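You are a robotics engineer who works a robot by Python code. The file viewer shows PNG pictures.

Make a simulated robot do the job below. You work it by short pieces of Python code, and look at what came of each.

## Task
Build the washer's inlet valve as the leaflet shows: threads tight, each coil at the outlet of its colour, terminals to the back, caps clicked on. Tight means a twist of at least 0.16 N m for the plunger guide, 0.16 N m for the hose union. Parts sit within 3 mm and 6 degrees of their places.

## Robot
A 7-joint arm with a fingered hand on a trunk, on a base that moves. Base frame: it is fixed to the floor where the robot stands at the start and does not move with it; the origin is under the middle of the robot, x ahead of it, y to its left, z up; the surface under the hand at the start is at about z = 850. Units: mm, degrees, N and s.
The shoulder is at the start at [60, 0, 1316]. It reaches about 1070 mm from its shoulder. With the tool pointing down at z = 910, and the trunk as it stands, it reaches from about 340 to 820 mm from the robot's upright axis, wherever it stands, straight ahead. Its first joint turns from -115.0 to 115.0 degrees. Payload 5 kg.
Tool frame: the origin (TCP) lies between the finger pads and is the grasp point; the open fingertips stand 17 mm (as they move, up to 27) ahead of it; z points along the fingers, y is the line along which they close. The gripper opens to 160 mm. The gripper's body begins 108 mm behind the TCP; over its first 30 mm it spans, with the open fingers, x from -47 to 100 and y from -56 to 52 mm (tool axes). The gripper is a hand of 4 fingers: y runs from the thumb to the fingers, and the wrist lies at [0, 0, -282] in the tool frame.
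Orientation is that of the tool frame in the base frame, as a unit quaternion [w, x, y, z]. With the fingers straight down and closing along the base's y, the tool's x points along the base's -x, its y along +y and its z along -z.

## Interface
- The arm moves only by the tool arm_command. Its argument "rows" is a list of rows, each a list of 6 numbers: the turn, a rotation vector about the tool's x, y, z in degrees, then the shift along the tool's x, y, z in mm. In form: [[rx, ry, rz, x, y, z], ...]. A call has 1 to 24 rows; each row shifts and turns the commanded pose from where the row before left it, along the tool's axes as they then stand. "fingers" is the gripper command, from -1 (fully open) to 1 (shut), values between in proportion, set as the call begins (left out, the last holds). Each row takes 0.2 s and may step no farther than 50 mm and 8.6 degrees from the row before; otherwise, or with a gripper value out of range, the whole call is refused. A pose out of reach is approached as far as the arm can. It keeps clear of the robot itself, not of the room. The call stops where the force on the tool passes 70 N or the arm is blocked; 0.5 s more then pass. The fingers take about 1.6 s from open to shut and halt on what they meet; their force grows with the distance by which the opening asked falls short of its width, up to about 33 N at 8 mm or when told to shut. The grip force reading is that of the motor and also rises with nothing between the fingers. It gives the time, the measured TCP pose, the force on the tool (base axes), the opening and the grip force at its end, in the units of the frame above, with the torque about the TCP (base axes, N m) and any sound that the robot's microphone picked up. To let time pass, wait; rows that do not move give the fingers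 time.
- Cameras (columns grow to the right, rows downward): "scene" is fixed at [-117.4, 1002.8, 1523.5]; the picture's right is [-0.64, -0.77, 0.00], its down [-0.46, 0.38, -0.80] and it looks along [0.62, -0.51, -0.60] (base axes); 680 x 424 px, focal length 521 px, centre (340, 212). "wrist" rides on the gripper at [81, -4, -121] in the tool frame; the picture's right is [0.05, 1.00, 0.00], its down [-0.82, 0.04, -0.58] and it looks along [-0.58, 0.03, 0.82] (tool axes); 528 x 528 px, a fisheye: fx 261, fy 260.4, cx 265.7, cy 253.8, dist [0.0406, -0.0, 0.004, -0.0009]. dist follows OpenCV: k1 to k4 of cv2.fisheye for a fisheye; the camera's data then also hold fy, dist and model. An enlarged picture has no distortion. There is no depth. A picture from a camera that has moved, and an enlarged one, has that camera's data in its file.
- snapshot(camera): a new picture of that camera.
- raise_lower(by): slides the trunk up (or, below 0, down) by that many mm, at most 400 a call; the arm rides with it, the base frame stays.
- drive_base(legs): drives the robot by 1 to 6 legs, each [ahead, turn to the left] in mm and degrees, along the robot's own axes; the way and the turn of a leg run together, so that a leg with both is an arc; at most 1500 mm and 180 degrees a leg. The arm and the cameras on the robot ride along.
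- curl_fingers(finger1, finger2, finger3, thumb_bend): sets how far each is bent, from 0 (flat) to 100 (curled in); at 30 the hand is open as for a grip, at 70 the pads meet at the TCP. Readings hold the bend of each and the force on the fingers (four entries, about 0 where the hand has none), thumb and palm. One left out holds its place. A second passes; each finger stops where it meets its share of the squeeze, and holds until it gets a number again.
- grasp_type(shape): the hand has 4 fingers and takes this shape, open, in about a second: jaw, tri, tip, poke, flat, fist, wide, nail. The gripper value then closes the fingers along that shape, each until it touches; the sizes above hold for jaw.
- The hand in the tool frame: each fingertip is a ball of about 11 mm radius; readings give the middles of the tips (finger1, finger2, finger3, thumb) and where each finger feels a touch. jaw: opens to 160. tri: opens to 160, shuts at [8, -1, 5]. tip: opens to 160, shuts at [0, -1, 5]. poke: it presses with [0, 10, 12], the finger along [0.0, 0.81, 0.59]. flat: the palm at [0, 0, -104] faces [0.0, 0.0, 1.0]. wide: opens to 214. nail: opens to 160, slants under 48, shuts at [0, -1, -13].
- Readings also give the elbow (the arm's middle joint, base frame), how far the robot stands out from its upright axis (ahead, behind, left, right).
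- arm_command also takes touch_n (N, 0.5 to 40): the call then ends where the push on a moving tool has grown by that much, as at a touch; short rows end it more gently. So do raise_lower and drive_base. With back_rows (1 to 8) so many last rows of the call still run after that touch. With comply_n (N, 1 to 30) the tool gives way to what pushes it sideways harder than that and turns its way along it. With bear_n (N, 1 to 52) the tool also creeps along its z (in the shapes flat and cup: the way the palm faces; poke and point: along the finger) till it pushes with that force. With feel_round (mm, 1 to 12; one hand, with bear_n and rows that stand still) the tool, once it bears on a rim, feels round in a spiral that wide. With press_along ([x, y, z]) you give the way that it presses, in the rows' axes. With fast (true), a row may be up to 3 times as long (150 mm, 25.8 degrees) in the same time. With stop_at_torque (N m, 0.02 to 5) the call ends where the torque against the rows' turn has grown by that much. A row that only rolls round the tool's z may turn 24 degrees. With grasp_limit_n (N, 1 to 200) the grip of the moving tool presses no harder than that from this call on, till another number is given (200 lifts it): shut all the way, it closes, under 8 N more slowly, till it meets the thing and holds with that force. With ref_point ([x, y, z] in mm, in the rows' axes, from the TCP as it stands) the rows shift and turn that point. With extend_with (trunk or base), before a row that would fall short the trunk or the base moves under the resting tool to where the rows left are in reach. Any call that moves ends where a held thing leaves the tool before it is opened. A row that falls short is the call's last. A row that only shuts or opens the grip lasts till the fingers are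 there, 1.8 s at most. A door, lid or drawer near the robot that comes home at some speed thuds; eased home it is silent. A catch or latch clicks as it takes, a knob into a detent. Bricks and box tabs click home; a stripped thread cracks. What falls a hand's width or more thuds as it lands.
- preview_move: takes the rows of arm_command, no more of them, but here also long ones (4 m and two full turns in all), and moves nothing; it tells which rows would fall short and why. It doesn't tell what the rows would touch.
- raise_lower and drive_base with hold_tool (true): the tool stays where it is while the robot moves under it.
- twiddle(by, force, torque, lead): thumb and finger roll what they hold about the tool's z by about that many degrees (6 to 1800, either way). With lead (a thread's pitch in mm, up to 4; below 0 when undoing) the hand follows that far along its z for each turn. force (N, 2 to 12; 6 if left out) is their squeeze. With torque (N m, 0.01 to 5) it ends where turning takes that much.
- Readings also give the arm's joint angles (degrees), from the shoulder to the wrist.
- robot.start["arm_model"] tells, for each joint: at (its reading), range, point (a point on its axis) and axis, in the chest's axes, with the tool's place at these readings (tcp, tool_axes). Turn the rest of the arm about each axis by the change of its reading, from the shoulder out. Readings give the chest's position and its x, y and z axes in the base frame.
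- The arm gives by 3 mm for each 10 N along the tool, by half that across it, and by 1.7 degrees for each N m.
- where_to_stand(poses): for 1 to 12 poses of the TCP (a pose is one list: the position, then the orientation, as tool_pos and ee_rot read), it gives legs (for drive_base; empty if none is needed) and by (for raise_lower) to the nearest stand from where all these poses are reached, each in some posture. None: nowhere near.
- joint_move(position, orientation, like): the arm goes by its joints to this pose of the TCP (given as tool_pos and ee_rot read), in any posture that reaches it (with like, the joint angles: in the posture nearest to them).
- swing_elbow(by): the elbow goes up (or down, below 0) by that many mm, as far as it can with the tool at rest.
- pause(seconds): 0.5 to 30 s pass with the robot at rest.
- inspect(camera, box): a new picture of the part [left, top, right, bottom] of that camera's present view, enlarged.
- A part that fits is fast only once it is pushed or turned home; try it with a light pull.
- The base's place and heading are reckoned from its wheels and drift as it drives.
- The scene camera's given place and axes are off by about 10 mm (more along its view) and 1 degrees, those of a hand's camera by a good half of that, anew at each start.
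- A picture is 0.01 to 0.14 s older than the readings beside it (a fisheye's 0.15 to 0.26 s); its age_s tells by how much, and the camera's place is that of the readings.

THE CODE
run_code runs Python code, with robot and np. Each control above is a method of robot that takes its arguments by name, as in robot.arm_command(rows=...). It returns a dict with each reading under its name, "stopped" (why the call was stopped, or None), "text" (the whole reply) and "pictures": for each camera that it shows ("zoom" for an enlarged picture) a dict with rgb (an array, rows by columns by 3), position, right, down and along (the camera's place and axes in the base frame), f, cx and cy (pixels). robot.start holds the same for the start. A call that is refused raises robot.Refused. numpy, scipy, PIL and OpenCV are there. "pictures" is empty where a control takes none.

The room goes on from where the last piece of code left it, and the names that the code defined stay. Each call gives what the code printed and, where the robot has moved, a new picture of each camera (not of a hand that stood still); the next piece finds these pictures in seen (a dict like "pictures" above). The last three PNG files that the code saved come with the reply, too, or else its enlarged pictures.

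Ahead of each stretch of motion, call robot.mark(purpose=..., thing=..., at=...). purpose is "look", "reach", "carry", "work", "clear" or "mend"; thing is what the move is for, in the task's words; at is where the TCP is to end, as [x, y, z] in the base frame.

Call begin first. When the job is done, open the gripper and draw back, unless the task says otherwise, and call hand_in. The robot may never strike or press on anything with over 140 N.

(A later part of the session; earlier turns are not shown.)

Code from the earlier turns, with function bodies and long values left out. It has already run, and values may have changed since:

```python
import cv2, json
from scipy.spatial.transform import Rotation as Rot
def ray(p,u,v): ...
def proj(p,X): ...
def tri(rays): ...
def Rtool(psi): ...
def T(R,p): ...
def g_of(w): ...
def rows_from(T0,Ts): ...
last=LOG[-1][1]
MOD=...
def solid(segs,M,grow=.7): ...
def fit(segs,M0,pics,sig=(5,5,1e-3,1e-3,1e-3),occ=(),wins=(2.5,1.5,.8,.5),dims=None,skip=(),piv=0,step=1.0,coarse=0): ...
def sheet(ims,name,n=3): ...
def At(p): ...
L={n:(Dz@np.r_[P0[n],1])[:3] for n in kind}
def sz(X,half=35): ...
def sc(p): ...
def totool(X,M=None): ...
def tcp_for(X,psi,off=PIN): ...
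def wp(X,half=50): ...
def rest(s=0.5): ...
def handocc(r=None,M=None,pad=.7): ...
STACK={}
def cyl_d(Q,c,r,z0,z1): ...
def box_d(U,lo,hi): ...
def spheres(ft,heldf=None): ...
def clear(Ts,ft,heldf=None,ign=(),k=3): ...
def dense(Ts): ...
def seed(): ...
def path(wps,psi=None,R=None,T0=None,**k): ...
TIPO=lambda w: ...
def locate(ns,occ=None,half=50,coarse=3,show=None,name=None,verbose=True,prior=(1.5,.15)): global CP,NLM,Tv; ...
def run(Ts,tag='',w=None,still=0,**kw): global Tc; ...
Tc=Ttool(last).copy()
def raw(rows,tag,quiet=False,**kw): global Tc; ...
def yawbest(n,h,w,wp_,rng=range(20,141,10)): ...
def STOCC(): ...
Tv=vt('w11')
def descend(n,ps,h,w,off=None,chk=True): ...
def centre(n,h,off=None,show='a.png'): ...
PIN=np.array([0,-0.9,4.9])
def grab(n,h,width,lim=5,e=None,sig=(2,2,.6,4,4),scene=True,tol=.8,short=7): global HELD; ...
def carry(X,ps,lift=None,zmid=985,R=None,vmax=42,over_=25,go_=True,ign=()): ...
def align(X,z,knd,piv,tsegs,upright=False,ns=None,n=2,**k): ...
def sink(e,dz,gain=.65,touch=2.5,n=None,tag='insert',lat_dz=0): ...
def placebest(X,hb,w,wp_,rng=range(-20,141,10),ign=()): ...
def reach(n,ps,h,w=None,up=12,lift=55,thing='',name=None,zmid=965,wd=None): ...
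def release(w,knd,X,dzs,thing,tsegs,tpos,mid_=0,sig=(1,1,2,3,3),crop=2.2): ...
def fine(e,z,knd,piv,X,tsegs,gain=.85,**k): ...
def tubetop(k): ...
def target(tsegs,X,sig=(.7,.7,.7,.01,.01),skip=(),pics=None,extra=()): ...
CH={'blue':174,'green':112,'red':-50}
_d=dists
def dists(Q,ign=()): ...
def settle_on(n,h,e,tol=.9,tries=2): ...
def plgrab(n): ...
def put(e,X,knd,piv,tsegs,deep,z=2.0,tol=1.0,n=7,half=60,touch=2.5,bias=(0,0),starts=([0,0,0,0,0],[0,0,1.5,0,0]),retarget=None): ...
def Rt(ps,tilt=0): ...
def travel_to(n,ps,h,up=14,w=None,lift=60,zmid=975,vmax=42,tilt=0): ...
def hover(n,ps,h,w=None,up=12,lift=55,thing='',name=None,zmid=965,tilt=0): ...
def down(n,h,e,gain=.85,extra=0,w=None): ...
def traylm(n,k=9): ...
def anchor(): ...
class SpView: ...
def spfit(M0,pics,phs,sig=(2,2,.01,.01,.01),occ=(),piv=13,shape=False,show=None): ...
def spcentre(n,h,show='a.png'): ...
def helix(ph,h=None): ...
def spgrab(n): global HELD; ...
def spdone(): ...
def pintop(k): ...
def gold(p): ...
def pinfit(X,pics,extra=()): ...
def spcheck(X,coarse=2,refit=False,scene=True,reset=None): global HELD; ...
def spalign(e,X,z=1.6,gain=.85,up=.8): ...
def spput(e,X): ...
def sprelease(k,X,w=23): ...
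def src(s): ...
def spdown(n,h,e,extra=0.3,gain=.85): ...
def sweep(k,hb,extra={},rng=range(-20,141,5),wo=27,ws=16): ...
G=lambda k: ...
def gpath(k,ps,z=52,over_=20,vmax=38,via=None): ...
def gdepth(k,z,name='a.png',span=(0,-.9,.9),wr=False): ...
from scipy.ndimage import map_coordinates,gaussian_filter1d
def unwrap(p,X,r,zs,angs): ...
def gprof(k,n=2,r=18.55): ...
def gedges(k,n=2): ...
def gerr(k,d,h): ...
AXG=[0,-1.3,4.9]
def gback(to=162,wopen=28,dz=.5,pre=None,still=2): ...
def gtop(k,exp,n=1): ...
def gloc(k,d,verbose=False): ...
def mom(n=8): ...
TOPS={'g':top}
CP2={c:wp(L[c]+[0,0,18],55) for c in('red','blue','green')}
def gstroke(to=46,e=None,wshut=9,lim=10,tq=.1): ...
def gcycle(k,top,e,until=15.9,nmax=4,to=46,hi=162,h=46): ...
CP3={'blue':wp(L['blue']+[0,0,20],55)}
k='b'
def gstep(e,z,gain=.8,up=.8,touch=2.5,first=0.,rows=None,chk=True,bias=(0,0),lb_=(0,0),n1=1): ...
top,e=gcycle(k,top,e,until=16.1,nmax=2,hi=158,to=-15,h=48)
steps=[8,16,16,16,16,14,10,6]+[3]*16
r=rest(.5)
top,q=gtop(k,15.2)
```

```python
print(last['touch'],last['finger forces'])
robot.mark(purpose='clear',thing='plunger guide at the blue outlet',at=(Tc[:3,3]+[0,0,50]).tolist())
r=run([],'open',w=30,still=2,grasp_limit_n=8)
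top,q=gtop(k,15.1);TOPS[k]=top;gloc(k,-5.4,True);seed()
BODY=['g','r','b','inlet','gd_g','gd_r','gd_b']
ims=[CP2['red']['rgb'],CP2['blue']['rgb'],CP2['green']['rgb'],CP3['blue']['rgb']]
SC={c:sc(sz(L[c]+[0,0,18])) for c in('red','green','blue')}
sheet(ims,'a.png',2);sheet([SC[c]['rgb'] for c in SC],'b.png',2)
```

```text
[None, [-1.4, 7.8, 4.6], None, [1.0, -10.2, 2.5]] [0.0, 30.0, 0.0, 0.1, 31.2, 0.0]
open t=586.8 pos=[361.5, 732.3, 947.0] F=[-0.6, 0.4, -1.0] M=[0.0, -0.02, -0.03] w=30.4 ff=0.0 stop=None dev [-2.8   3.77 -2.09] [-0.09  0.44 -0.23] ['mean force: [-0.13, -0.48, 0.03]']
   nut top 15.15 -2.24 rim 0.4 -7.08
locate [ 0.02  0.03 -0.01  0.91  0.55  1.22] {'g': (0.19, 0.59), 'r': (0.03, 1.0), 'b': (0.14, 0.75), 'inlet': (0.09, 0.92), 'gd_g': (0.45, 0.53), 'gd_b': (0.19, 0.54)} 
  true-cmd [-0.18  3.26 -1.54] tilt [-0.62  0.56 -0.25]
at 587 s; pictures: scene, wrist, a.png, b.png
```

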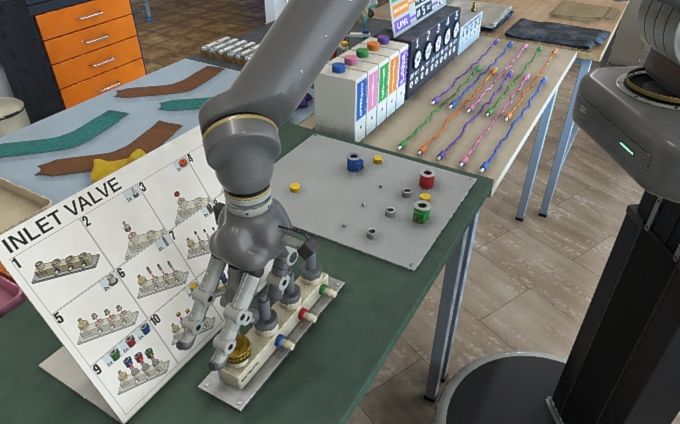

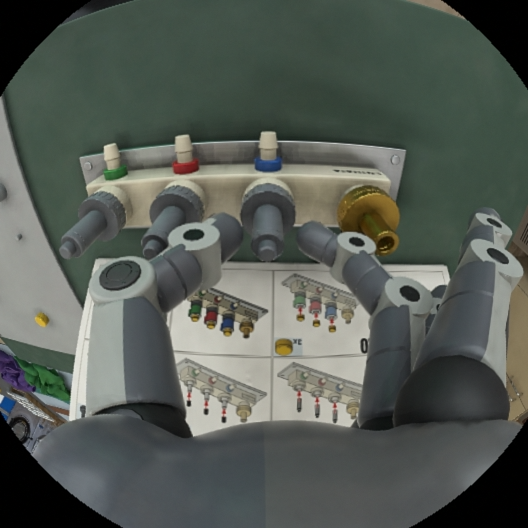

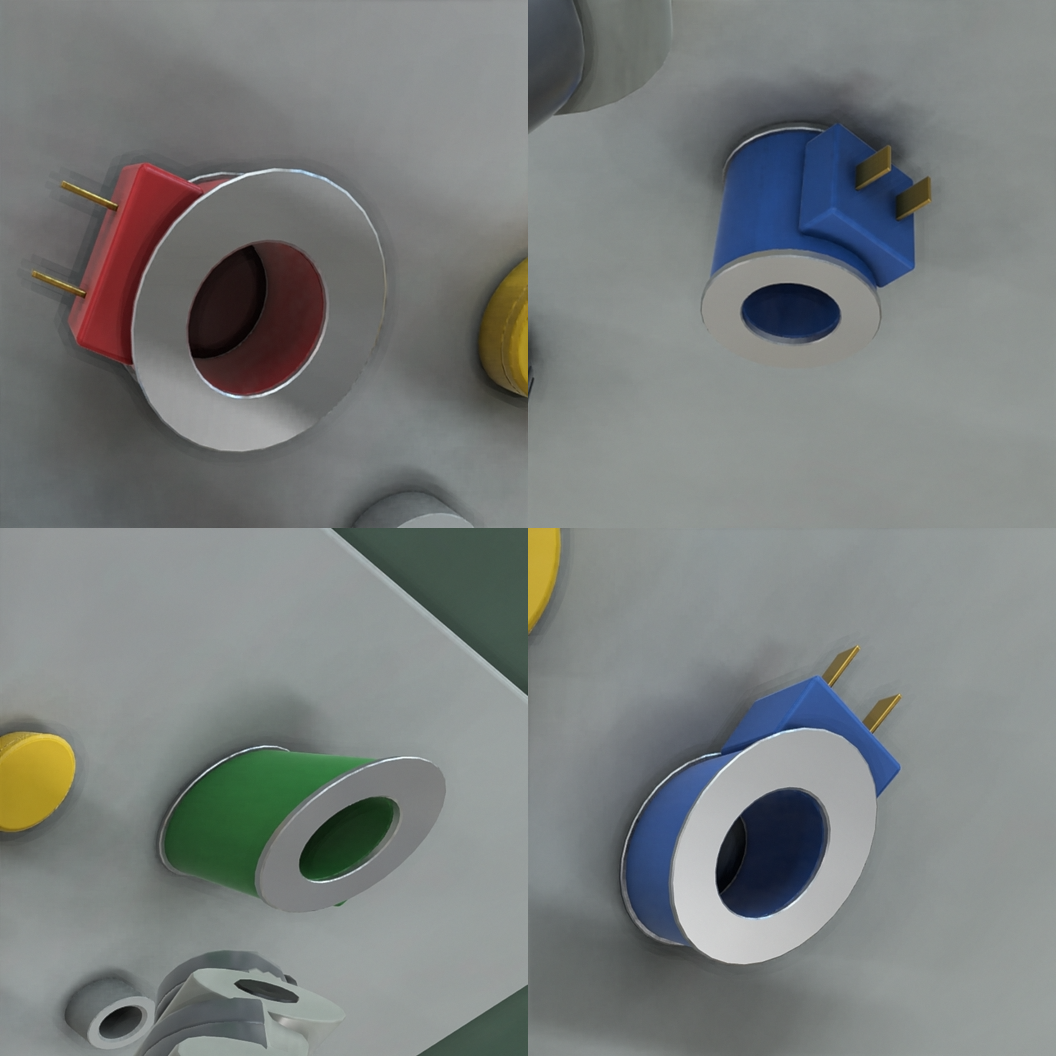

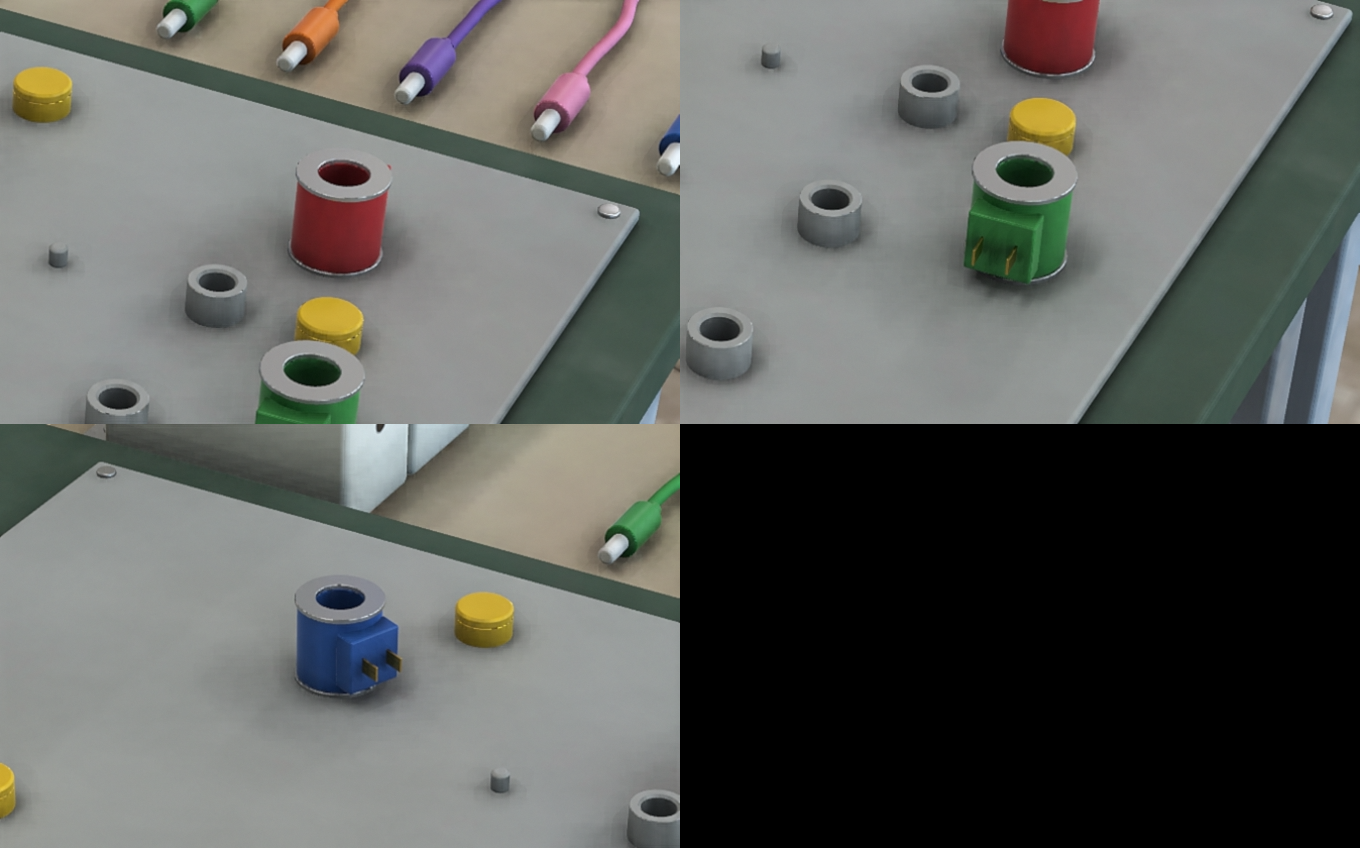

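```python
pa,pb_,ps_=CP2['blue'],CP3['blue'],SC['blue']
fb=fit(MOD['coil'],At(L['blue']),[pa,pb_],sig=(1,1,.01,.01,.01));print(fb['x'],fb['q'])
pts={'c1':[(306,207),(372,241)],'c2':[(386,268),(291,148)],'c1b':[(306,207),(291,148)],'c2b':[(386,268),(372,241)],'t1':[(363,170),(330,119)],'t2':[(403,200),(372,168)]}
Q={}
for nme,(a,b) in pts.items():
    X,er=tri([ray(pa,*a),ray(pb_,*b)]);Q[nme]=X-fb['p'];print(nme,X-fb['p'],np.round(er,2))
for a,b in(('c1b','c2b'),('t1','t2')):
    m=(Q[a]+Q[b])/2;d=Q[b]-Q[a];print('mid heading',np.degrees(np.arctan2(m[1],m[0])),'r',np.hypot(*m[:2]),'z',m[2],'width',np.linalg.norm(d),'normal',np.degrees(np.arctan2(d[1],d[0]))+90)
```

```text
[ 0.42 -0.03 -0.    0.   -0.  ] [0.33, 0.65]
c1 [-19.18   3.76  26.29] [10.01 10.01]
c2 [-26.39  -2.43  34.1 ] [9.18 9.18]
c1b [-23.57  -9.69  28.51] [0.22 0.22]
c2b [-21.63  13.42  28.76] [0.08 0.08]
t1 [-32.36  -3.47  20.53] [0.15 0.15]
t2 [-31.5    8.63  20.25] [0.03 0.03]
mid heading 175.2908220179224 r 22.675464917640063 z 28.63357415868228 width 23.190057081389917 normal 175.21887770823895
mid heading 175.3734319299821 r 32.03611729469834 z 20.390676655884306 width 12.133379262635478 normal 175.95334699278538
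at 587 s; pictures: none, as the robot has not moved
```

```python
o=solid(MOD['coil'],At(L['blue']),0);print(o(np.array([L['blue']+[12,0,10],L['blue']+[30,0,10]])))
BR,BW,BZ0,BZ1,TR,TY,TZ0,TZ1=22.7,11.6,4.0,28.6,32.0,6.07,14.0,20.4
def cwire():
    E=[((BR,-BW,BZ1),(BR,BW,BZ1)),((BR,-BW,BZ0),(BR,BW,BZ0))]
    for s in(-1,1):
        E+=[((13,s*BW,BZ1),(BR,s*BW,BZ1)),((BR,s*BW,BZ0),(BR,s*BW,BZ1)),((13,s*BW,BZ0),(BR,s*BW,BZ0))]
    B=[]
    for s in(-1,1):
        for z in np.linspace(TZ0+.6,TZ1-.6,4): B.append(((BR+.8,s*TY,z),(TR-.6,s*TY,z)))
    return E,B
def cpts(M,yaw):
    Rz=Rot.from_euler('z',yaw,degrees=True).as_matrix();E,B=cwire();out=[]
    for S in(E,B):
        P=[];D=[]
        for a,b in S:
            a,b=np.array(a,float),np.array(b,float);n_=int(np.linalg.norm(b-a)/.7)
            for t in np.linspace(.06,.94,n_): P.append(a+(b-a)*t);D.append((b-a)/np.linalg.norm(b-a))
        Rw=M[:3,:3]@Rz;out.append((np.array(P)@Rw.T+M[:3,3],np.array(D)@Rw.T))
    return out
def cvis(P,p,M,yaw,occ):
    Rw=M[:3,:3]@Rot.from_euler('z',yaw,degrees=True).as_matrix();d=p['position']-P;d/=np.linalg.norm(d,axis=1)[:,None]
    s=np.r_[np.arange(.8,50,.8),np.arange(50,130,3)];Q=(P[:,None]+d[:,None]*s[None,:,None]).reshape(-1,3);q=(Q-M[:3,3])@Rw
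    h=(np.hypot(q[:,0],q[:,1])<17.6)&(q[:,2]>0)&(q[:,2]<35.4)|(q[:,0]>0)&(q[:,0]<BR-.35)&(abs(q[:,1])<BW-.35)&(q[:,2]>BZ0+.35)&(q[:,2]<BZ1-.35)
    for o in occ: h|=o(Q)
    return ~h.reshape(len(P),-1).any(1)
def cyaw(M,pics,y0,span=10,occ=(),name='a.png',each=True):
    "heading of the terminals (degrees, about the coil's axis; M's own x axis is heading 0)"
    a=M[:3,2];M=T(Rot.from_rotvec(np.cross([0,0,1.],a)).as_matrix(),M[:3,3]);ys=y0+np.arange(-span,span+.01,.25);S=[];V=[]
    for p in pics:
        im=p['rgb'].astype(np.float32);g=cv2.GaussianBlur(im,(0,0),1.5);gx=cv2.Sobel(g,-1,1,0)/8;gy=cv2.Sobel(g,-1,0,1)/8
        gd=np.clip((np.minimum(g[...,0],g[...,1])-g[...,2])/(g.sum(2)/3+20)*3,0,1)*(g[...,0]>=g[...,1]*.98)
        (P,D),(B,_)=cpts(M,y0);v=cvis(P,p,M,y0,occ);vb=cvis(B,p,M,y0,occ);V.append((v,vb));sc_=[]
        for y in ys:
            (P,D),(B,_)=cpts(M,y);s1=s2=0
            if v.sum()>3:
                U=proj(p,P[v]);t=proj(p,P[v]+D[v]*.3)-U;t/=np.linalg.norm(t,axis=1)[:,None]+1e-9
                G=np.array([map_coordinates(gx[...,c],[U[:,1],U[:,0]],order=1)*-t[:,1]+map_coordinates(gy[...,c],[U[:,1],U[:,0]],order=1)*t[:,0] for c in range(3)])
                s1=np.minimum(np.linalg.norm(G,axis=0),8).sum()/8
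            if vb.sum()>3:
                U=proj(p,B[vb]);s2=map_coordinates(gd,[U[:,1],U[:,0]],order=1).sum()
            sc_.append((s1,s2))
        S.append(np.array(sc_))
    tot=gaussian_filter1d(sum(s.sum(1) for s in S),2);y=ys[np.argmax(tot)]
    print('  heading',y,[[(float(ys[np.argmax(gaussian_filter1d(s[:,j],2))]),round(float(np.ptp(s[:,j])))) for j in(0,1)] for s in S])
    if name:
        ims=[]
        for p,(v,vb) in zip(pics,V):
            im=cv2.resize(p['rgb'],None,fx=1.25,fy=1.25,interpolation=cv2.INTER_CUBIC);(P,D),(B,_)=cpts(M,y)
            for X_,c in((P[v],(255,0,255)),(B[vb][::2],(0,255,255))):
                if len(X_):
                    for u_,v_ in (proj(p,X_)+.5)*1.25-.5: cv2.circle(im,(int(round(u_)),int(round(v_))),1,c,-1)
            ims.append(im)
        sheet(ims,name,2)
    return float(y)
CH['blue']=cyaw(fb['M'],[pa,pb_,ps_],175,name='a.png')
fr=fit(MOD['coil'],At(L['red']),[CP2['red']],sig=(1,1,.01,.01,.01));CH['red']=cyaw(fr['M'],[CP2['red']],-66,name='b.png')
fg=fit(MOD['coil'],At(L['green']),[SC['green']],sig=(1,1,.01,.01,.01));CH['green']=cyaw(fg['M'],[SC['green']],112,span=15,name='c.png')
```

```text
[ True False]
  heading 175.25 [[(174.25, 45), (175.25, 80)], [(174.75, 63), (175.25, 43)], [(175.5, 63), (178.5, 35)]]
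  heading -66.5 [[(-67.0, 85), (-66.5, 88)]]
  heading 112.75 [[(112.75, 83), (112.75, 13)]]
at 587 s; pictures: a.png, b.png, c.png
```

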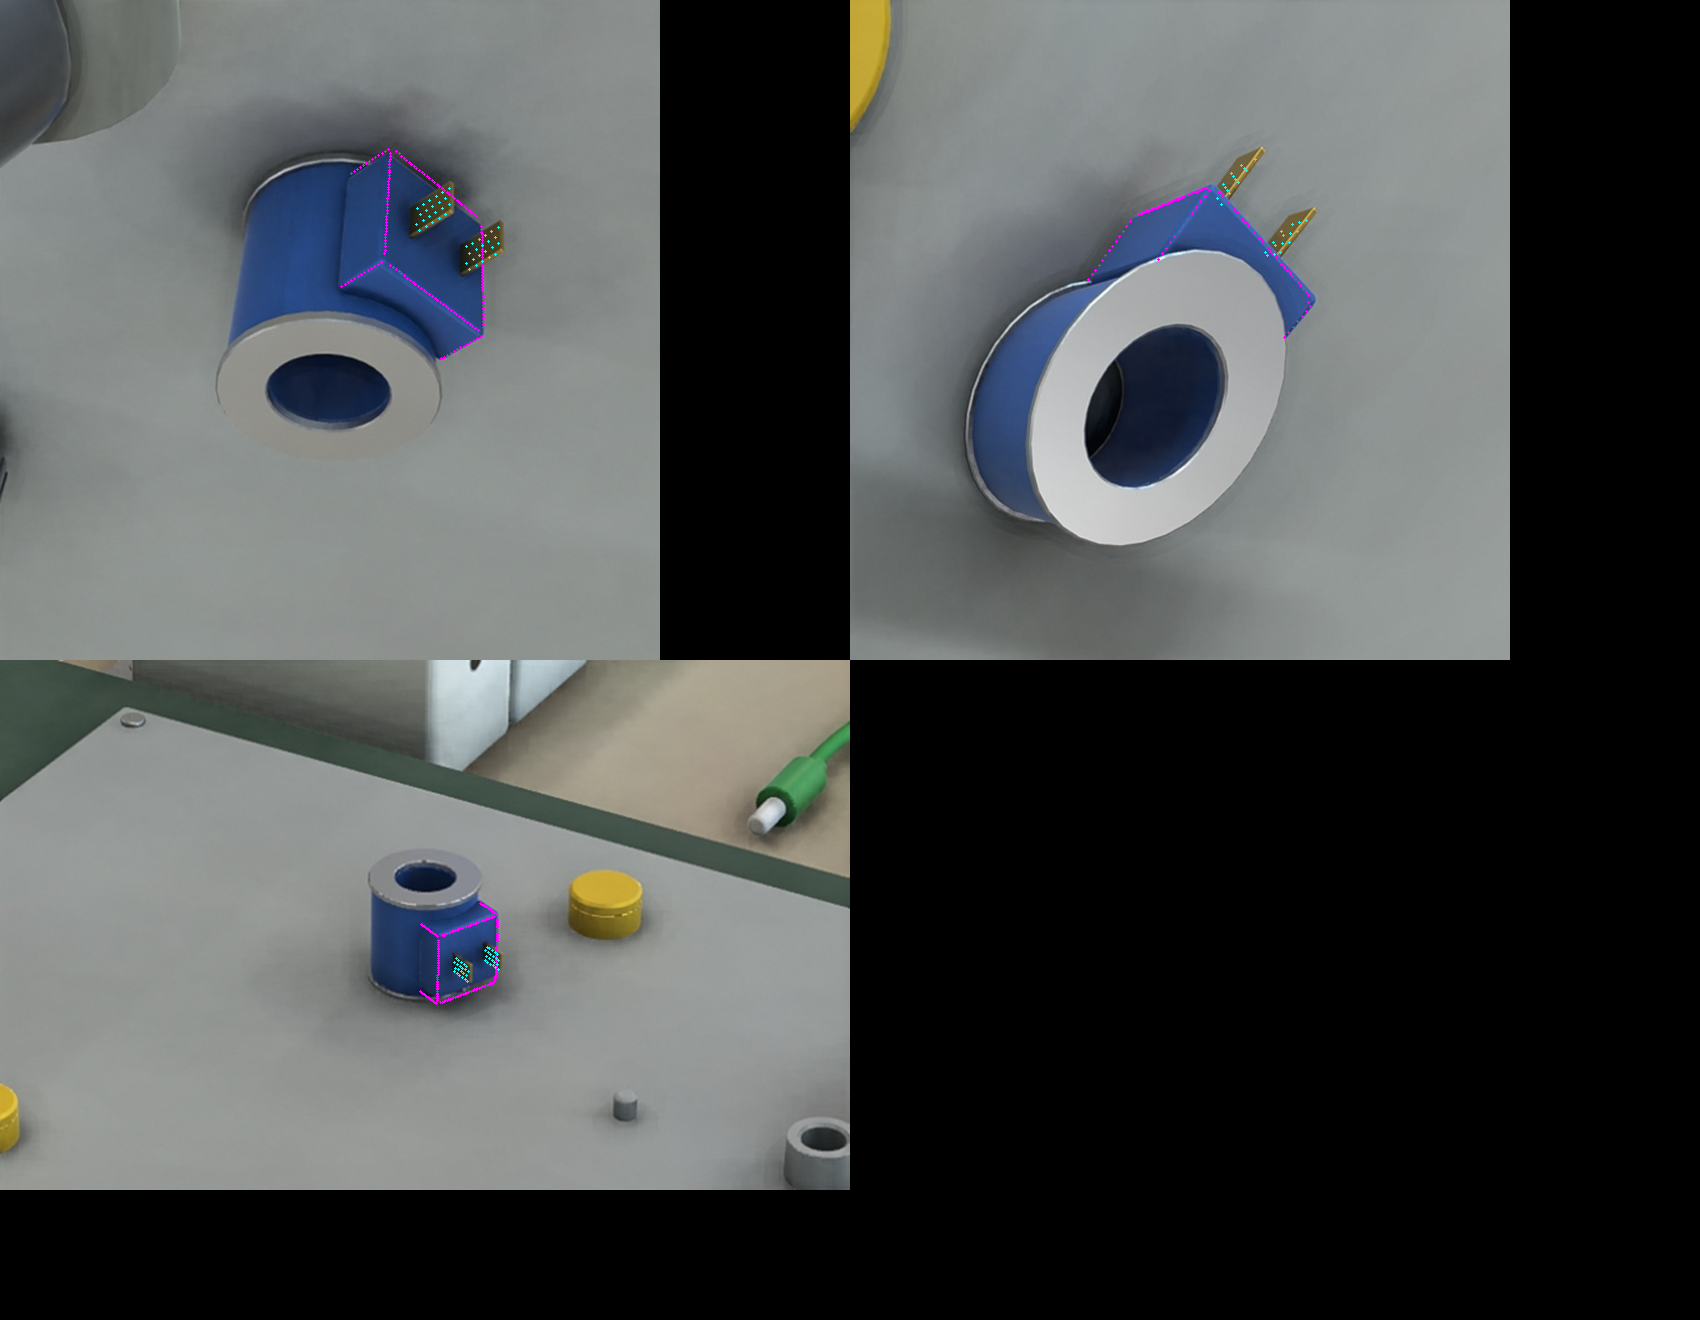

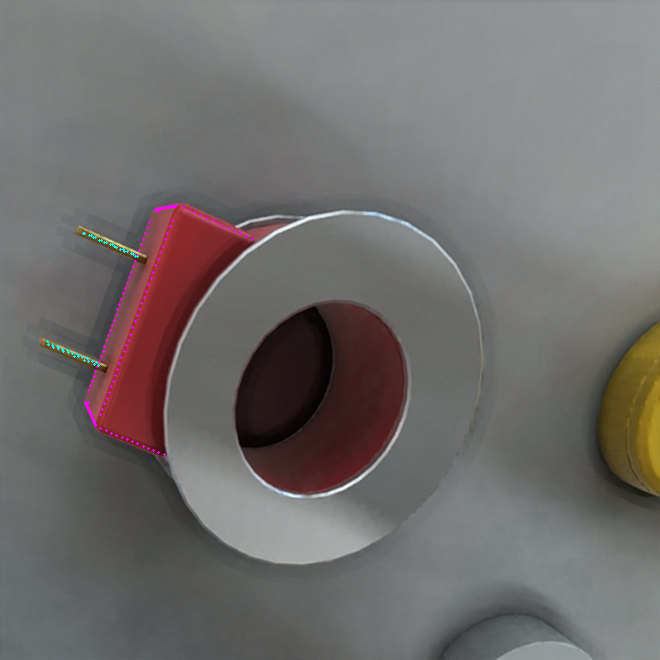

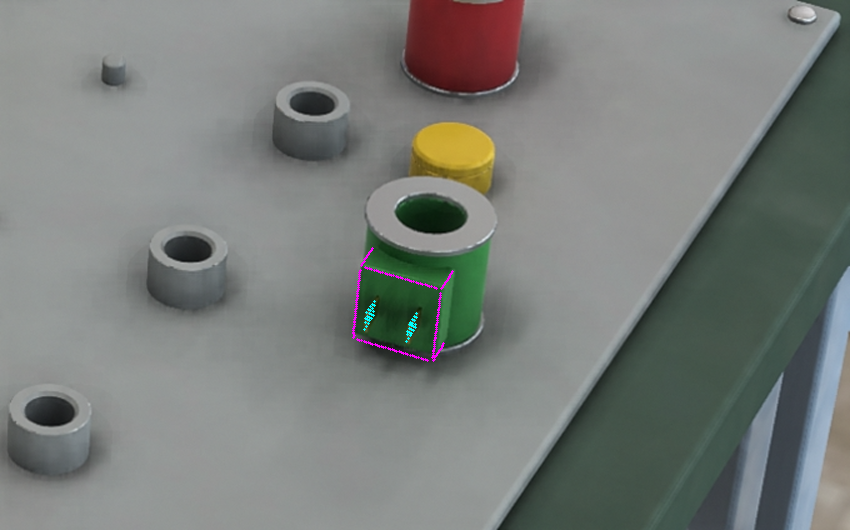

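```python
HB=20.0;CZ=14.65
PLC={}
def coil_d(Q,c,h,body=True):
    a=np.radians(h);e1=np.array([np.cos(a),np.sin(a),0]);e2=np.array([-e1[1],e1[0],0]);q=Q-c;U=np.c_[q@e1,q@e2,q[:,2]]
    d=[box_d(U,[0,-BW,BZ0],[BR,BW,BZ1]),box_d(U,[0,-6.6,TZ0],[TR,6.6,TZ1])]
    if body: d.append(cyl_d(Q,c,17.9,0,35.4))
    return np.min(d,0)
def dists(Q,ign=()):
    out=_d(Q,ign)
    for n_ in CH:
        if n_ in out: out[n_]=coil_d(Q,L[n_],CH[n_])
    for k_,(c,h) in PLC.items():
        if 'c_'+k_ not in ign: out['c_'+k_]=coil_d(Q,c,h)
    return out
for k_ in 'grb':
    for nm in('sp_','pl_','dia_'): STACK.pop(nm+k_,None)
IDLE=([124,-14],[116,-8],[108,-2],[95,4.5])
def fts(w,idle): return [[30]+idle,[0,w/2+10,6],[-30]+idle,[0,-w/2-12,4]]
def worst(M,ws,ign,own=None):
    w0=(99,'');wb=99
    for w,idle in [(ws[0],IDLE[0])]+[(ws[0],i) for i in IDLE[1:3]]+[(ws[1],i) for i in IDLE]:
        ft=fts(w,idle);w0=min(w0,clear([M],ft,None,ign,1)[0])
        if own is not None:
            Q,R=spheres(ft);wb=min(wb,(coil_d(Q@M[:3,:3].T+M[:3,3],*own,body=False)-R).min())
    return w0,round(float(wb),1)
KEY={'blue':'b','red':'r','green':'g'}
def scanc(c,placed,h=27,ds=(-30,-22,-15,-8,0,8,15,22,30)):
    k_=KEY[c];PLC.clear();PLC.update({KEY[p]:(L[KEY[p]]+[0,0,CZ],HB) for p in placed})
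    for base in(0,180):
        o=[]
        for d in ds:
            d+=base;pk=CH[c]-d;pp=HB-d
            a,own=worst(T(Rtool(pk),tcp_for(L[c]+[0,0,h],pk)),(48,32),(c,'table')+tuple(placed),(L[c],CH[c]))
            b,_=worst(T(Rtool(pp),tcp_for(L[k_]+[0,0,CZ+h],pp)),(43,32),('gd_'+k_,k_))
            o.append(f"d{d}: own{own:.0f} pk{a[0]:.0f}({a[1]}) pl{b[0]:.0f}({b[1]})")
        print(c,placed,' | '.join(o))
    PLC.clear()
scanc('red',[]);scanc('green',[]);scanc('green',['red']);scanc('blue',[]);scanc('blue',['red']);scanc('blue',['red','green']);scanc('red',['green']);scanc('red',['blue'])
```

```text
red [] d-30: own-1 pk22(peg2) pl6(gd_b) | d-22: own0 pk13(peg2) pl0(gd_b) | d-15: own2 pk10(peg2) pl-4(gd_b) | d-8: own2 pk12(peg2) pl-6(gd_b) | d0: own2 pk20(peg2) pl-5(gd_b) | d8: own3 pk22(blue) pl-6(gd_b) | d15: own3 pk23(blue) pl-4(gd_b) | d22: own2 pk27(cap2) pl0(gd_b) | d30: own0 pk23(cap3) pl6(gd_b)
red [] d150: own1 pk39(cap2) pl6(gd_g) | d158: own2 pk40(hpl3) pl0(gd_g) | d165: own3 pk29(hpl3) pl-4(gd_g) | d172: own3 pk18(hpl3) pl-6(gd_g) | d180: own2 pk8(hpl3) pl-5(gd_g) | d188: own2 pk3(hpl3) pl-6(gd_g) | d195: own2 pk3(hpl3) pl-4(gd_g) | d202: own1 pk4(hpl3) pl0(gd_g) | d210: own-1 pk12(hpl3) pl7(gd_g)
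green [] d-30: own-1 pk5(hpl3) pl6(gd_r) | d-22: own0 pk13(hpl2) pl-1(gd_b) | d-15: own2 pk12(hpl2) pl-9(gd_b) | d-8: own2 pk13(hpl2) pl-6(gd_r) | d0: own2 pk14(hpl2) pl-5(gd_r) | d8: own3 pk17(hpl2) pl-6(gd_r) | d15: own3 pk19(hpl2) pl-9(gd_b) | d22: own2 pk23(hpl2) pl-0(gd_b) | d30: own0 pk27(hpl2) pl7(gd_r)
green [] d150: own1 pk11(hpl1) pl10(gd_r) | d158: own2 pk12(hpl2) pl5(gd_r) | d165: own3 pk12(hpl2) pl3(gd_r) | d172: own3 pk12(hpl2) pl2(gd_r) | d180: own2 pk14(hpl2) pl2(gd_r) | d188: own2 pk17(hpl2) pl2(gd_r) | d195: own2 pk20(hpl2) pl3(gd_r) | d202: own1 pk24(hpl2) pl5(gd_r) | d210: own-1 pk28(hpl2) pl9(gd_r)
green ['red'] d-30: own-1 pk5(hpl3) pl-2(c_r) | d-22: own0 pk13(hpl2) pl-6(c_r) | d-15: own2 pk12(hpl2) pl-9(gd_b) | d-8: own2 pk13(hpl2) pl-8(c_r) | d0: own2 pk14(hpl2) pl-9(c_r) | d8: own3 pk17(hpl2) pl-8(c_r) | d15: own3 pk19(hpl2) pl-9(gd_b) | d22: own2 pk23(hpl2) pl-6(c_r) | d30: own0 pk27(hpl2) pl-1(c_r)
green ['red'] d150: own1 pk11(hpl1) pl3(c_r) | d158: own2 pk12(hpl2) pl-0(c_r) | d165: own3 pk12(hpl2) pl-2(c_r) | d172: own3 pk12(hpl2) pl-3(c_r) | d180: own2 pk14(hpl2) pl-4(c_r) | d188: own2 pk17(hpl2) pl-3(c_r) | d195: own2 pk20(hpl2) pl-2(c_r) | d202: own1 pk24(hpl2) pl-0(c_r) | d210: own-1 pk28(hpl2) pl2(c_r)
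blue [] d-30: own-1 pk23(cap3) pl9(gd_r) | d-22: own0 pk17(cap3) pl5(gd_r) | d-15: own2 pk15(cap3) pl3(union) | d-8: own2 pk14(cap3) pl1(union) | d0: own2 pk14(cap3) pl2(union) | d8: own3 pk14(cap3) pl1(union) | d15: own3 pk14(cap3) pl3(gd_r) | d22: own2 pk14(cap3) pl5(gd_r) | d30: own0 pk15(cap3) pl9(gd_r)
blue [] d150: own1 pk24(cap3) pl6(gd_r) | d158: own2 pk21(cap3) pl-1(gd_g) | d165: own3 pk18(cap3) pl-9(gd_g) | d172: own3 pk16(cap3) pl-6(gd_r) | d180: own2 pk15(cap3) pl-5(gd_r) | d188: own2 pk14(cap3) pl-6(gd_r) | d195: own2 pk15(cap3) pl-9(gd_g) | d202: own1 pk16(cap3) pl-0(gd_g) | d210: own-1 pk19(cap3) pl6(gd_r)
blue ['red'] d-30: own-1 pk23(cap3) pl3(c_r) | d-22: own0 pk17(cap3) pl-0(c_r) | d-15: own2 pk15(cap3) pl-2(c_r) | d-8: own2 pk14(cap3) pl-3(c_r) | d0: own2 pk14(cap3) pl-4(c_r) | d8: own3 pk14(cap3) pl-3(c_r) | d15: own3 pk14(cap3) pl-2(c_r) | d22: own2 pk14(cap3) pl-0(c_r) | d30: own0 pk15(cap3) pl2(c_r)
blue ['red'] d150: own1 pk24(cap3) pl-2(c_r) | d158: own2 pk21(cap3) pl-6(c_r) | d165: own3 pk18(cap3) pl-9(gd_g) | d172: own3 pk16(cap3) pl-8(c_r) | d180: own2 pk15(cap3) pl-9(c_r) | d188: own2 pk14(cap3) pl-8(c_r) | d195: own2 pk15(cap3) pl-9(gd_g) | d202: own1 pk16(cap3) pl-6(c_r) | d210: own-1 pk19(cap3) pl-1(c_r)
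blue ['red', 'green'] d-30: own-1 pk23(cap3) pl3(c_r) | d-22: own0 pk17(cap3) pl-0(c_r) | d-15: own2 pk15(cap3) pl-2(c_r) | d-8: own2 pk14(cap3) pl-3(c_r) | d0: own2 pk14(cap3) pl-4(c_r) | d8: own3 pk14(cap3) pl-3(c_r) | d15: own3 pk14(cap3) pl-2(c_r) | d22: own2 pk14(cap3) pl-0(c_r) | d30: own0 pk15(cap3) pl2(c_r)
blue ['red', 'green'] d150: own1 pk24(cap3) pl-2(c_r) | d158: own2 pk21(cap3) pl-7(c_g) | d165: own3 pk18(cap3) pl-12(c_g) | d172: own3 pk16(cap3) pl-8(c_r) | d180: own2 pk15(cap3) pl-9(c_r) | d188: own2 pk14(cap3) pl-8(c_r) | d195: own2 pk15(cap3) pl-12(c_g) | d202: own1 pk16(cap3) pl-7(c_g) | d210: own-1 pk19(cap3) pl-1(c_r)
red ['green'] d-30: own-1 pk22(peg2) pl3(c_g) | d-22: own0 pk13(peg2) pl-0(c_g) | d-15: own2 pk10(peg2) pl-4(gd_b) | d-8: own2 pk12(peg2) pl-6(gd_b) | d0: own2 pk20(peg2) pl-5(gd_b) | d8: own3 pk22(blue) pl-6(gd_b) | d15: own3 pk23(blue) pl-4(gd_b) | d22: own2 pk27(cap2) pl-0(c_g) | d30: own0 pk23(cap3) pl2(c_g)
red ['green'] d150: own1 pk39(cap2) pl-2(c_g) | d158: own2 pk40(hpl3) pl-6(c_g) | d165: own3 pk29(hpl3) pl-7(c_g) | d172: own3 pk18(hpl3) pl-8(c_g) | d180: own2 pk8(hpl3) pl-9(c_g) | d188: own2 pk3(hpl3) pl-8(c_g) | d195: own2 pk3(hpl3) pl-7(c_g) | d202: own1 pk4(hpl3) pl-6(c_g) | d210: own-1 pk12(hpl3) pl-1(c_g)
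red ['blue'] d-30: own-1 pk22(peg2) pl-2(c_b) | d-22: own0 pk13(peg2) pl-6(c_b) | d-15: own2 pk10(peg2) pl-7(c_b) | d-8: own2 pk12(peg2) pl-8(c_b) | d0: own2 pk20(peg2) pl-9(c_b) | d8: own3 pk23(cap3) pl-8(c_b) | d15: own3 pk28(cap3) pl-7(c_b) | d22: own2 pk27(cap2) pl-6(c_b) | d30: own0 pk23(cap3) pl-1(c_b)
red ['blue'] d150: own1 pk39(cap2) pl3(c_b) | d158: own2 pk40(hpl3) pl-0(c_b) | d165: own3 pk29(hpl3) pl-4(gd_g) | d172: own3 pk18(hpl3) pl-6(gd_g) | d180: own2 pk8(hpl3) pl-5(gd_g) | d188: own2 pk3(hpl3) pl-6(gd_g) | d195: own2 pk3(hpl3) pl-4(gd_g) | d202: own1 pk4(hpl3) pl-0(c_b) | d210: own-1 pk12(hpl3) pl2(c_b)
at 587 s; pictures: none, as the robot has not moved
```

```python
def scanc(c,placed,h=27,ds=(),wo=42):
    k_=KEY[c];PLC.clear();PLC.update({KEY[p]:(L[KEY[p]]+[0,0,CZ],HB) for p in placed});o=[]
    for d in ds:
        pk=(CH[c]-d+180)%360-180;pp=(HB-d+180)%360-180
        a,own=worst(T(Rtool(pk),tcp_for(L[c]+[0,0,h],pk)),(48,33),(c,'table')+tuple(placed),(L[c],CH[c]))
        b,_=worst(T(Rtool(pp),tcp_for(L[k_]+[0,0,CZ+h],pp)),(wo,33),('gd_'+k_,k_))
        o.append(f"d{d}[{pk:.0f}>{pp:.0f}]: own{own:.1f} pk{a[0]:.0f} pl{b[0]:.1f}({b[1]})")
    print(h,c,placed,' | '.join(o));PLC.clear()
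for h in(30,32.5):
    scanc('green',[],h,(30,34,38,-30,150))
    scanc('red',['green'],h,(30,34,38,-26,-30,-34))
    scanc('blue',['green','red'],h,(30,34,38,-26,-30,-34))
    scanc('blue',[],h,(142,146,150))
    scanc('red',['green','blue'],h,(30,34,38,146))
    scanc('green',['red'],h,(142,146,150,34))
for c,ps in(('blue',142),('blue',137),('blue',-152),('red',-100),('green',79)):
    tgt=tcp_for(L[c]+[0,0,32],ps);Ts=path([Tc[:3,3]+[0,0,60],tgt+[0,0,60],tgt],psi=ps,vmax=45,wmax=8.5)
    rows=rows_from(Tc,Ts[::2]+[Ts[-1]]);print(c,ps,robot.preview_move(rows=rows)['text'].split('\n')[0][:300])
```

```text
30 green [] d30[83>-10]: own0.9 pk28 pl7.8(gd_r) | d34[79>-14]: own-0.1 pk30 pl11.0(gd_r) | d38[75>-18]: own-1.3 pk28 pl14.2(gd_r) | d-30[143>50]: own-0.6 pk8 pl7.4(gd_r) | d150[-37>-130]: own1.1 pk13 pl11.3(gd_r)
30 red ['green'] d30[-96>-10]: own0.9 pk24 pl4.9(c_g) | d34[-100>-14]: own-0.1 pk22 pl6.7(c_g) | d38[-104>-18]: own-1.3 pk21 pl8.7(c_g) | d-26[-40>46]: own0.3 pk19 pl3.6(c_g) | d-30[-36>50]: own-0.6 pk24 pl5.1(c_g) | d-34[-32>54]: own-1.6 pk23 pl6.9(c_g)
30 blue ['green', 'red'] d30[145>-10]: own0.9 pk17 pl4.8(c_r) | d34[141>-14]: own-0.1 pk19 pl6.6(c_r) | d38[137>-18]: own-1.3 pk21 pl8.6(c_r) | d-26[-159>46]: own0.3 pk21 pl3.6(c_r) | d-30[-155>50]: own-0.6 pk24 pl5.1(c_r) | d-34[-151>54]: own-1.6 pk27 pl6.9(c_r)
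30 blue [] d142[33>-122]: own-1.0 pk30 pl13.8(gd_r) | d146[29>-126]: own0.1 pk28 pl10.5(gd_r) | d150[25>-130]: own1.1 pk26 pl7.4(gd_r)
30 red ['green', 'blue'] d30[-96>-10]: own0.9 pk24 pl0.7(c_b) | d34[-100>-14]: own-0.1 pk22 pl3.4(c_b) | d38[-104>-18]: own-1.3 pk21 pl6.3(c_b) | d146[148>-126]: own0.1 pk38 pl3.1(c_g)
30 green ['red'] d142[-29>-122]: own-1.0 pk9 pl9.0(c_r) | d146[-33>-126]: own0.1 pk10 pl6.9(c_r) | d150[-37>-130]: own1.1 pk13 pl5.1(c_r) | d34[79>-14]: own-0.1 pk30 pl3.4(c_r)
32.5 green [] d30[83>-10]: own1.2 pk29 pl9.0(gd_r) | d34[79>-14]: own0.2 pk31 pl12.0(gd_r) | d38[75>-18]: own-0.9 pk30 pl15.1(gd_r) | d-30[143>50]: own0.1 pk10 pl8.6(gd_r) | d150[-37>-130]: own1.4 pk15 pl12.6(gd_r)
32.5 red ['green'] d30[-96>-10]: own1.2 pk26 pl6.9(c_g) | d34[-100>-14]: own0.2 pk24 pl8.5(c_g) | d38[-104>-18]: own-0.9 pk22 pl10.4(c_g) | d-26[-40>46]: own1.0 pk21 pl5.8(c_g) | d-30[-36>50]: own0.1 pk25 pl7.1(c_g) | d-34[-32>54]: own-0.8 pk25 pl8.8(c_g)
32.5 blue ['green', 'red'] d30[145>-10]: own1.2 pk19 pl6.8(c_r) | d34[141>-14]: own0.2 pk20 pl8.5(c_r) | d38[137>-18]: own-0.9 pk23 pl10.4(c_r) | d-26[-159>46]: own1.0 pk23 pl5.7(c_r) | d-30[-155>50]: own0.1 pk26 pl7.0(c_r) | d-34[-151>54]: own-0.8 pk29 pl8.7(c_r)
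32.5 blue [] d142[33>-122]: own-0.7 pk31 pl14.7(gd_r) | d146[29>-126]: own0.4 pk29 pl11.5(gd_r) | d150[25>-130]: own1.4 pk27 pl8.6(gd_r)
32.5 red ['green', 'blue'] d30[-96>-10]: own1.2 pk26 pl2.5(c_b) | d34[-100>-14]: own0.2 pk24 pl4.9(c_b) | d38[-104>-18]: own-0.9 pk22 pl7.7(c_b) | d146[148>-126]: own0.4 pk39 pl4.6(c_g)
32.5 green ['red'] d142[-29>-122]: own-0.7 pk12 pl10.7(c_r) | d146[-33>-126]: own0.4 pk12 pl8.8(c_r) | d150[-37>-130]: own1.4 pk15 pl7.1(c_r) | d34[79>-14]: own0.2 pk31 pl5.0(c_r)
blue 142 would fall short: row 8, 9, 10, 11 (row 8: joint 7 at its end (1 is at the shoulder); short by 7.0 mm and 1.0 degrees; another posture of the arm reaches the last pose; with extend_with the robot looks for a place from which the rows are in reach)
blue 137 would fall short: row 9, 10, 11 (row 9: joint 7 at its end (1 is at the shoulder); short by 45.0 mm and 10.0 degrees; another posture of the arm reaches the last pose; with extend_with the robot looks for a place from which the rows are in reach)
blue -152 every row is in reach
red -100 every row is in reach
green 79 every row is in reach
at 587 s; pictures: scene, wrist
```

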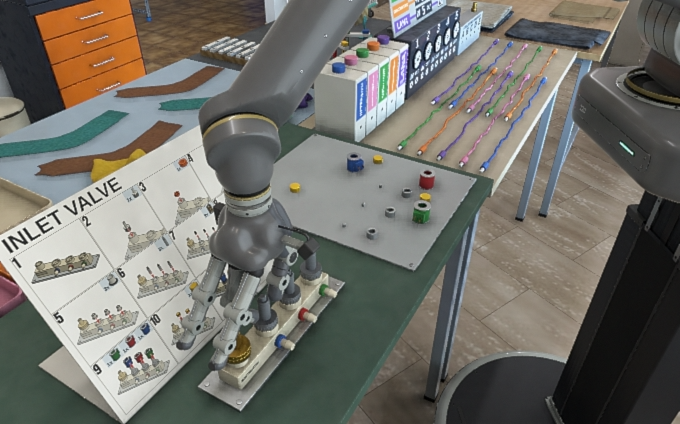

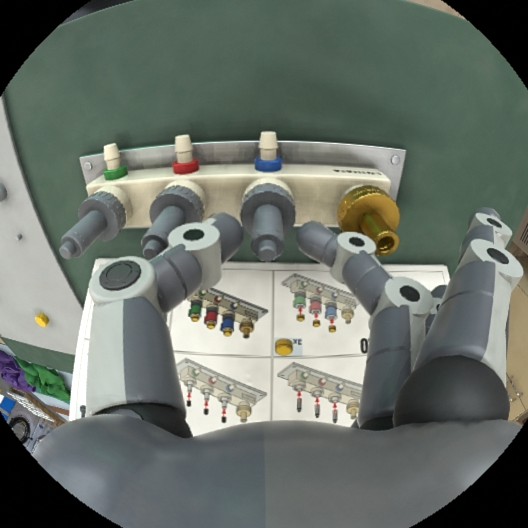

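```python
def ctravel(n,ps,h,w,lift=62,zmid=990,thing='',up=14,nlift=3,via=None,wmax=8.2,vmax=42):
    R=Rt(ps);here=Tc[:3,3].copy();tgt=L[n]+[0,0,h+up]-R@PIN
    wps=[here+[0,0,lift]]+(via or [])+[tgt*[1,1,0]+[0,0,max(zmid-15,tgt[2]+30)],tgt]
    up_=[T(Tc[:3,:3],here+[0,0,z]) for z in(6,18,34)][:nlift];T0=up_[-1]
    Ts=path(wps,R=R,rad=45,vmax=vmax,acc=14,T0=T0,wmax=wmax)
    c0=clear(dense(up_),last['fingertips'],None,('table',),3);c=clear(dense(up_+Ts)[5:],TIPO(w),None,('table',),4);print(len(Ts),'rows',c0,c)
    assert c[0][0]>4
    robot.mark(purpose='reach',thing=thing,at=(tgt-[0,0,up]).tolist())
    r=run(up_,'lift');assert not r['stopped']
    r=run(Ts,'travel',w=w,still=4)
    locate(traylm(n),coarse=4,prior=(2.5,.25))
    e=totool(L[n]+[0,0,h],Tv)-PIN;print('  hover error',e);return e
n='green';k='g';DL=29
e=ctravel(n,CH[n]-DL,31,48,thing='green coil')
p=wp(L[n]+[0,0,20],55);f=fit(MOD['coil'],At(L[n]),[p],sig=(2,2,.01,.01,.01),occ=handocc(),coarse=2);print(f['x'],f['q'])
y=cyaw(f['M'],[p,sc(sz(L[n]+[0,0,18]))],CH[n],occ=handocc())
```

```text
16 rows [(4.4, 'gd_b'), (9.5, 'union'), (9.9, 'gd_r')] [(7.8, 'green'), (18.9, 'gd_r'), (21.9, 'gd_b'), (25.8, 'gd_g')]
lift t=587.9 pos=[362.3, 731.6, 981.3] F=[-0.1, -0.6, 0.2] M=[-0.01, 0.0, 0.03] w=30.4 ff=0.1 stop=None dev [-1.82 -0.18 -0.26] [ 0.01  0.57 -0.23] []
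travel t=591.9 pos=[428.0, 297.2, 907.1] F=[0.0, 0.5, -0.1] M=[0.03, 0.0, 0.0] w=46.6 ff=0.1 stop=None dev [-4.22 -0.01  1.29] [-0.14  0.33 -0.24] ['mean force: [0.14, -0.09, -0.08]']
locate [ 0.02  0.02 -0.03  0.69  0.14  0.08] {'green': (0.04, 0.65), 'h2': (0.08, 0.65), 'cap2': (0.05, 0.85), 'h1': (0.17, 0.46), 'p0': (0.56, 0.37), 'red': (0.14, 0.62), 'cap1': (0.02, 0.5)} 
  true-cmd [-2.69 -1.18  1.79] tilt [-0.04  0.08 -0.3 ]
  hover error [-1.5  -2.56 15.78]
[ 0.02  0.13 -0.    0.   -0.  ] [0.65]
  heading 113.75 [[(115.0, 39), (114.0, 10)], [(113.0, 83), (113.0, 15)]]
at 592 s; pictures: scene, wrist, a.png
```

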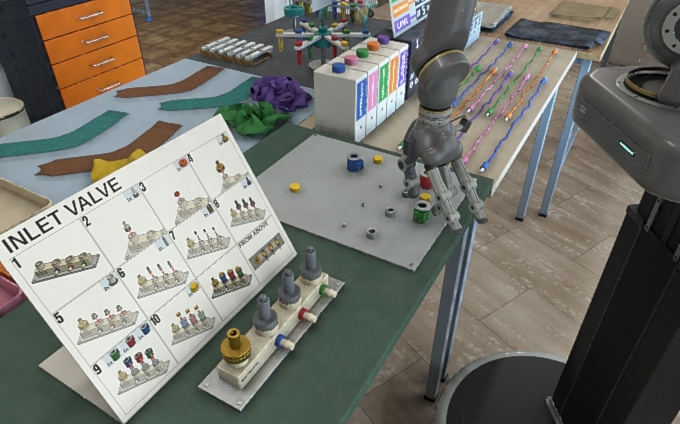

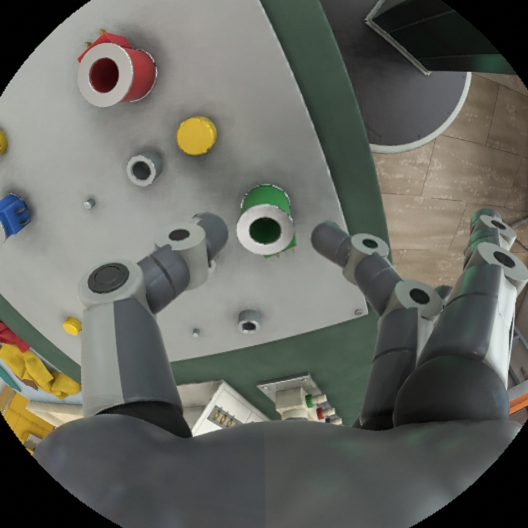

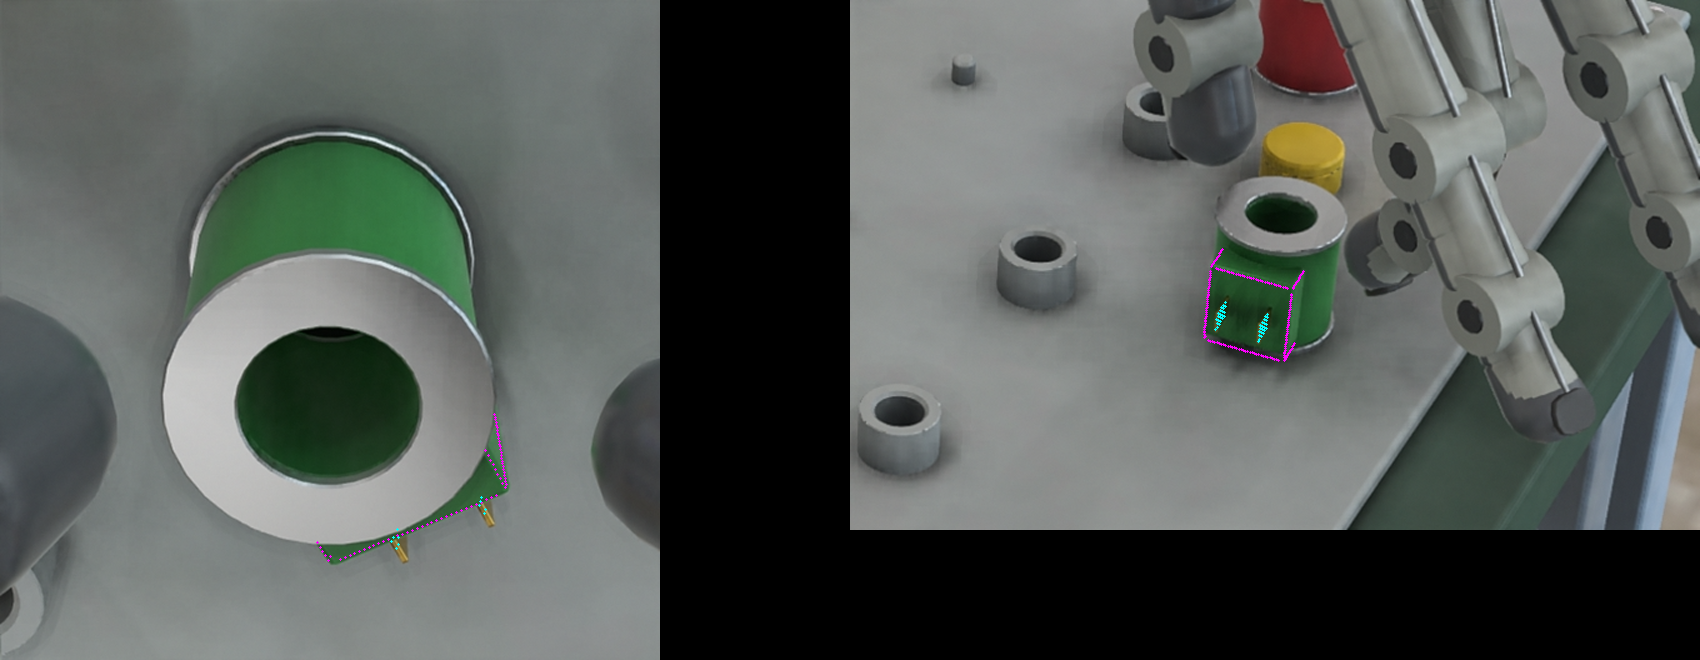

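```python
TR=33.0
e=down(n,31,e,gain=.9,extra=0)
```

```text
down t=593.6 pos=[430.5, 296.8, 890.4] F=[0.3, -1.1, 0.4] M=[0.0, 0.0, 0.02] w=46.6 ff=0.1 stop=None dev [-4.14 -1.48  0.38] [-0.14  0.33 -0.24] ['mean force: [0.05, 0.09, 0.15]']
  landmarks 6 map error [0.03 0.31] [0.66] grasp point minus pinch [-0.92 -0.93 -1.47] pinch [ 0.3  -1.2   5.45]
at 594 s; pictures: scene, wrist, a.png
```

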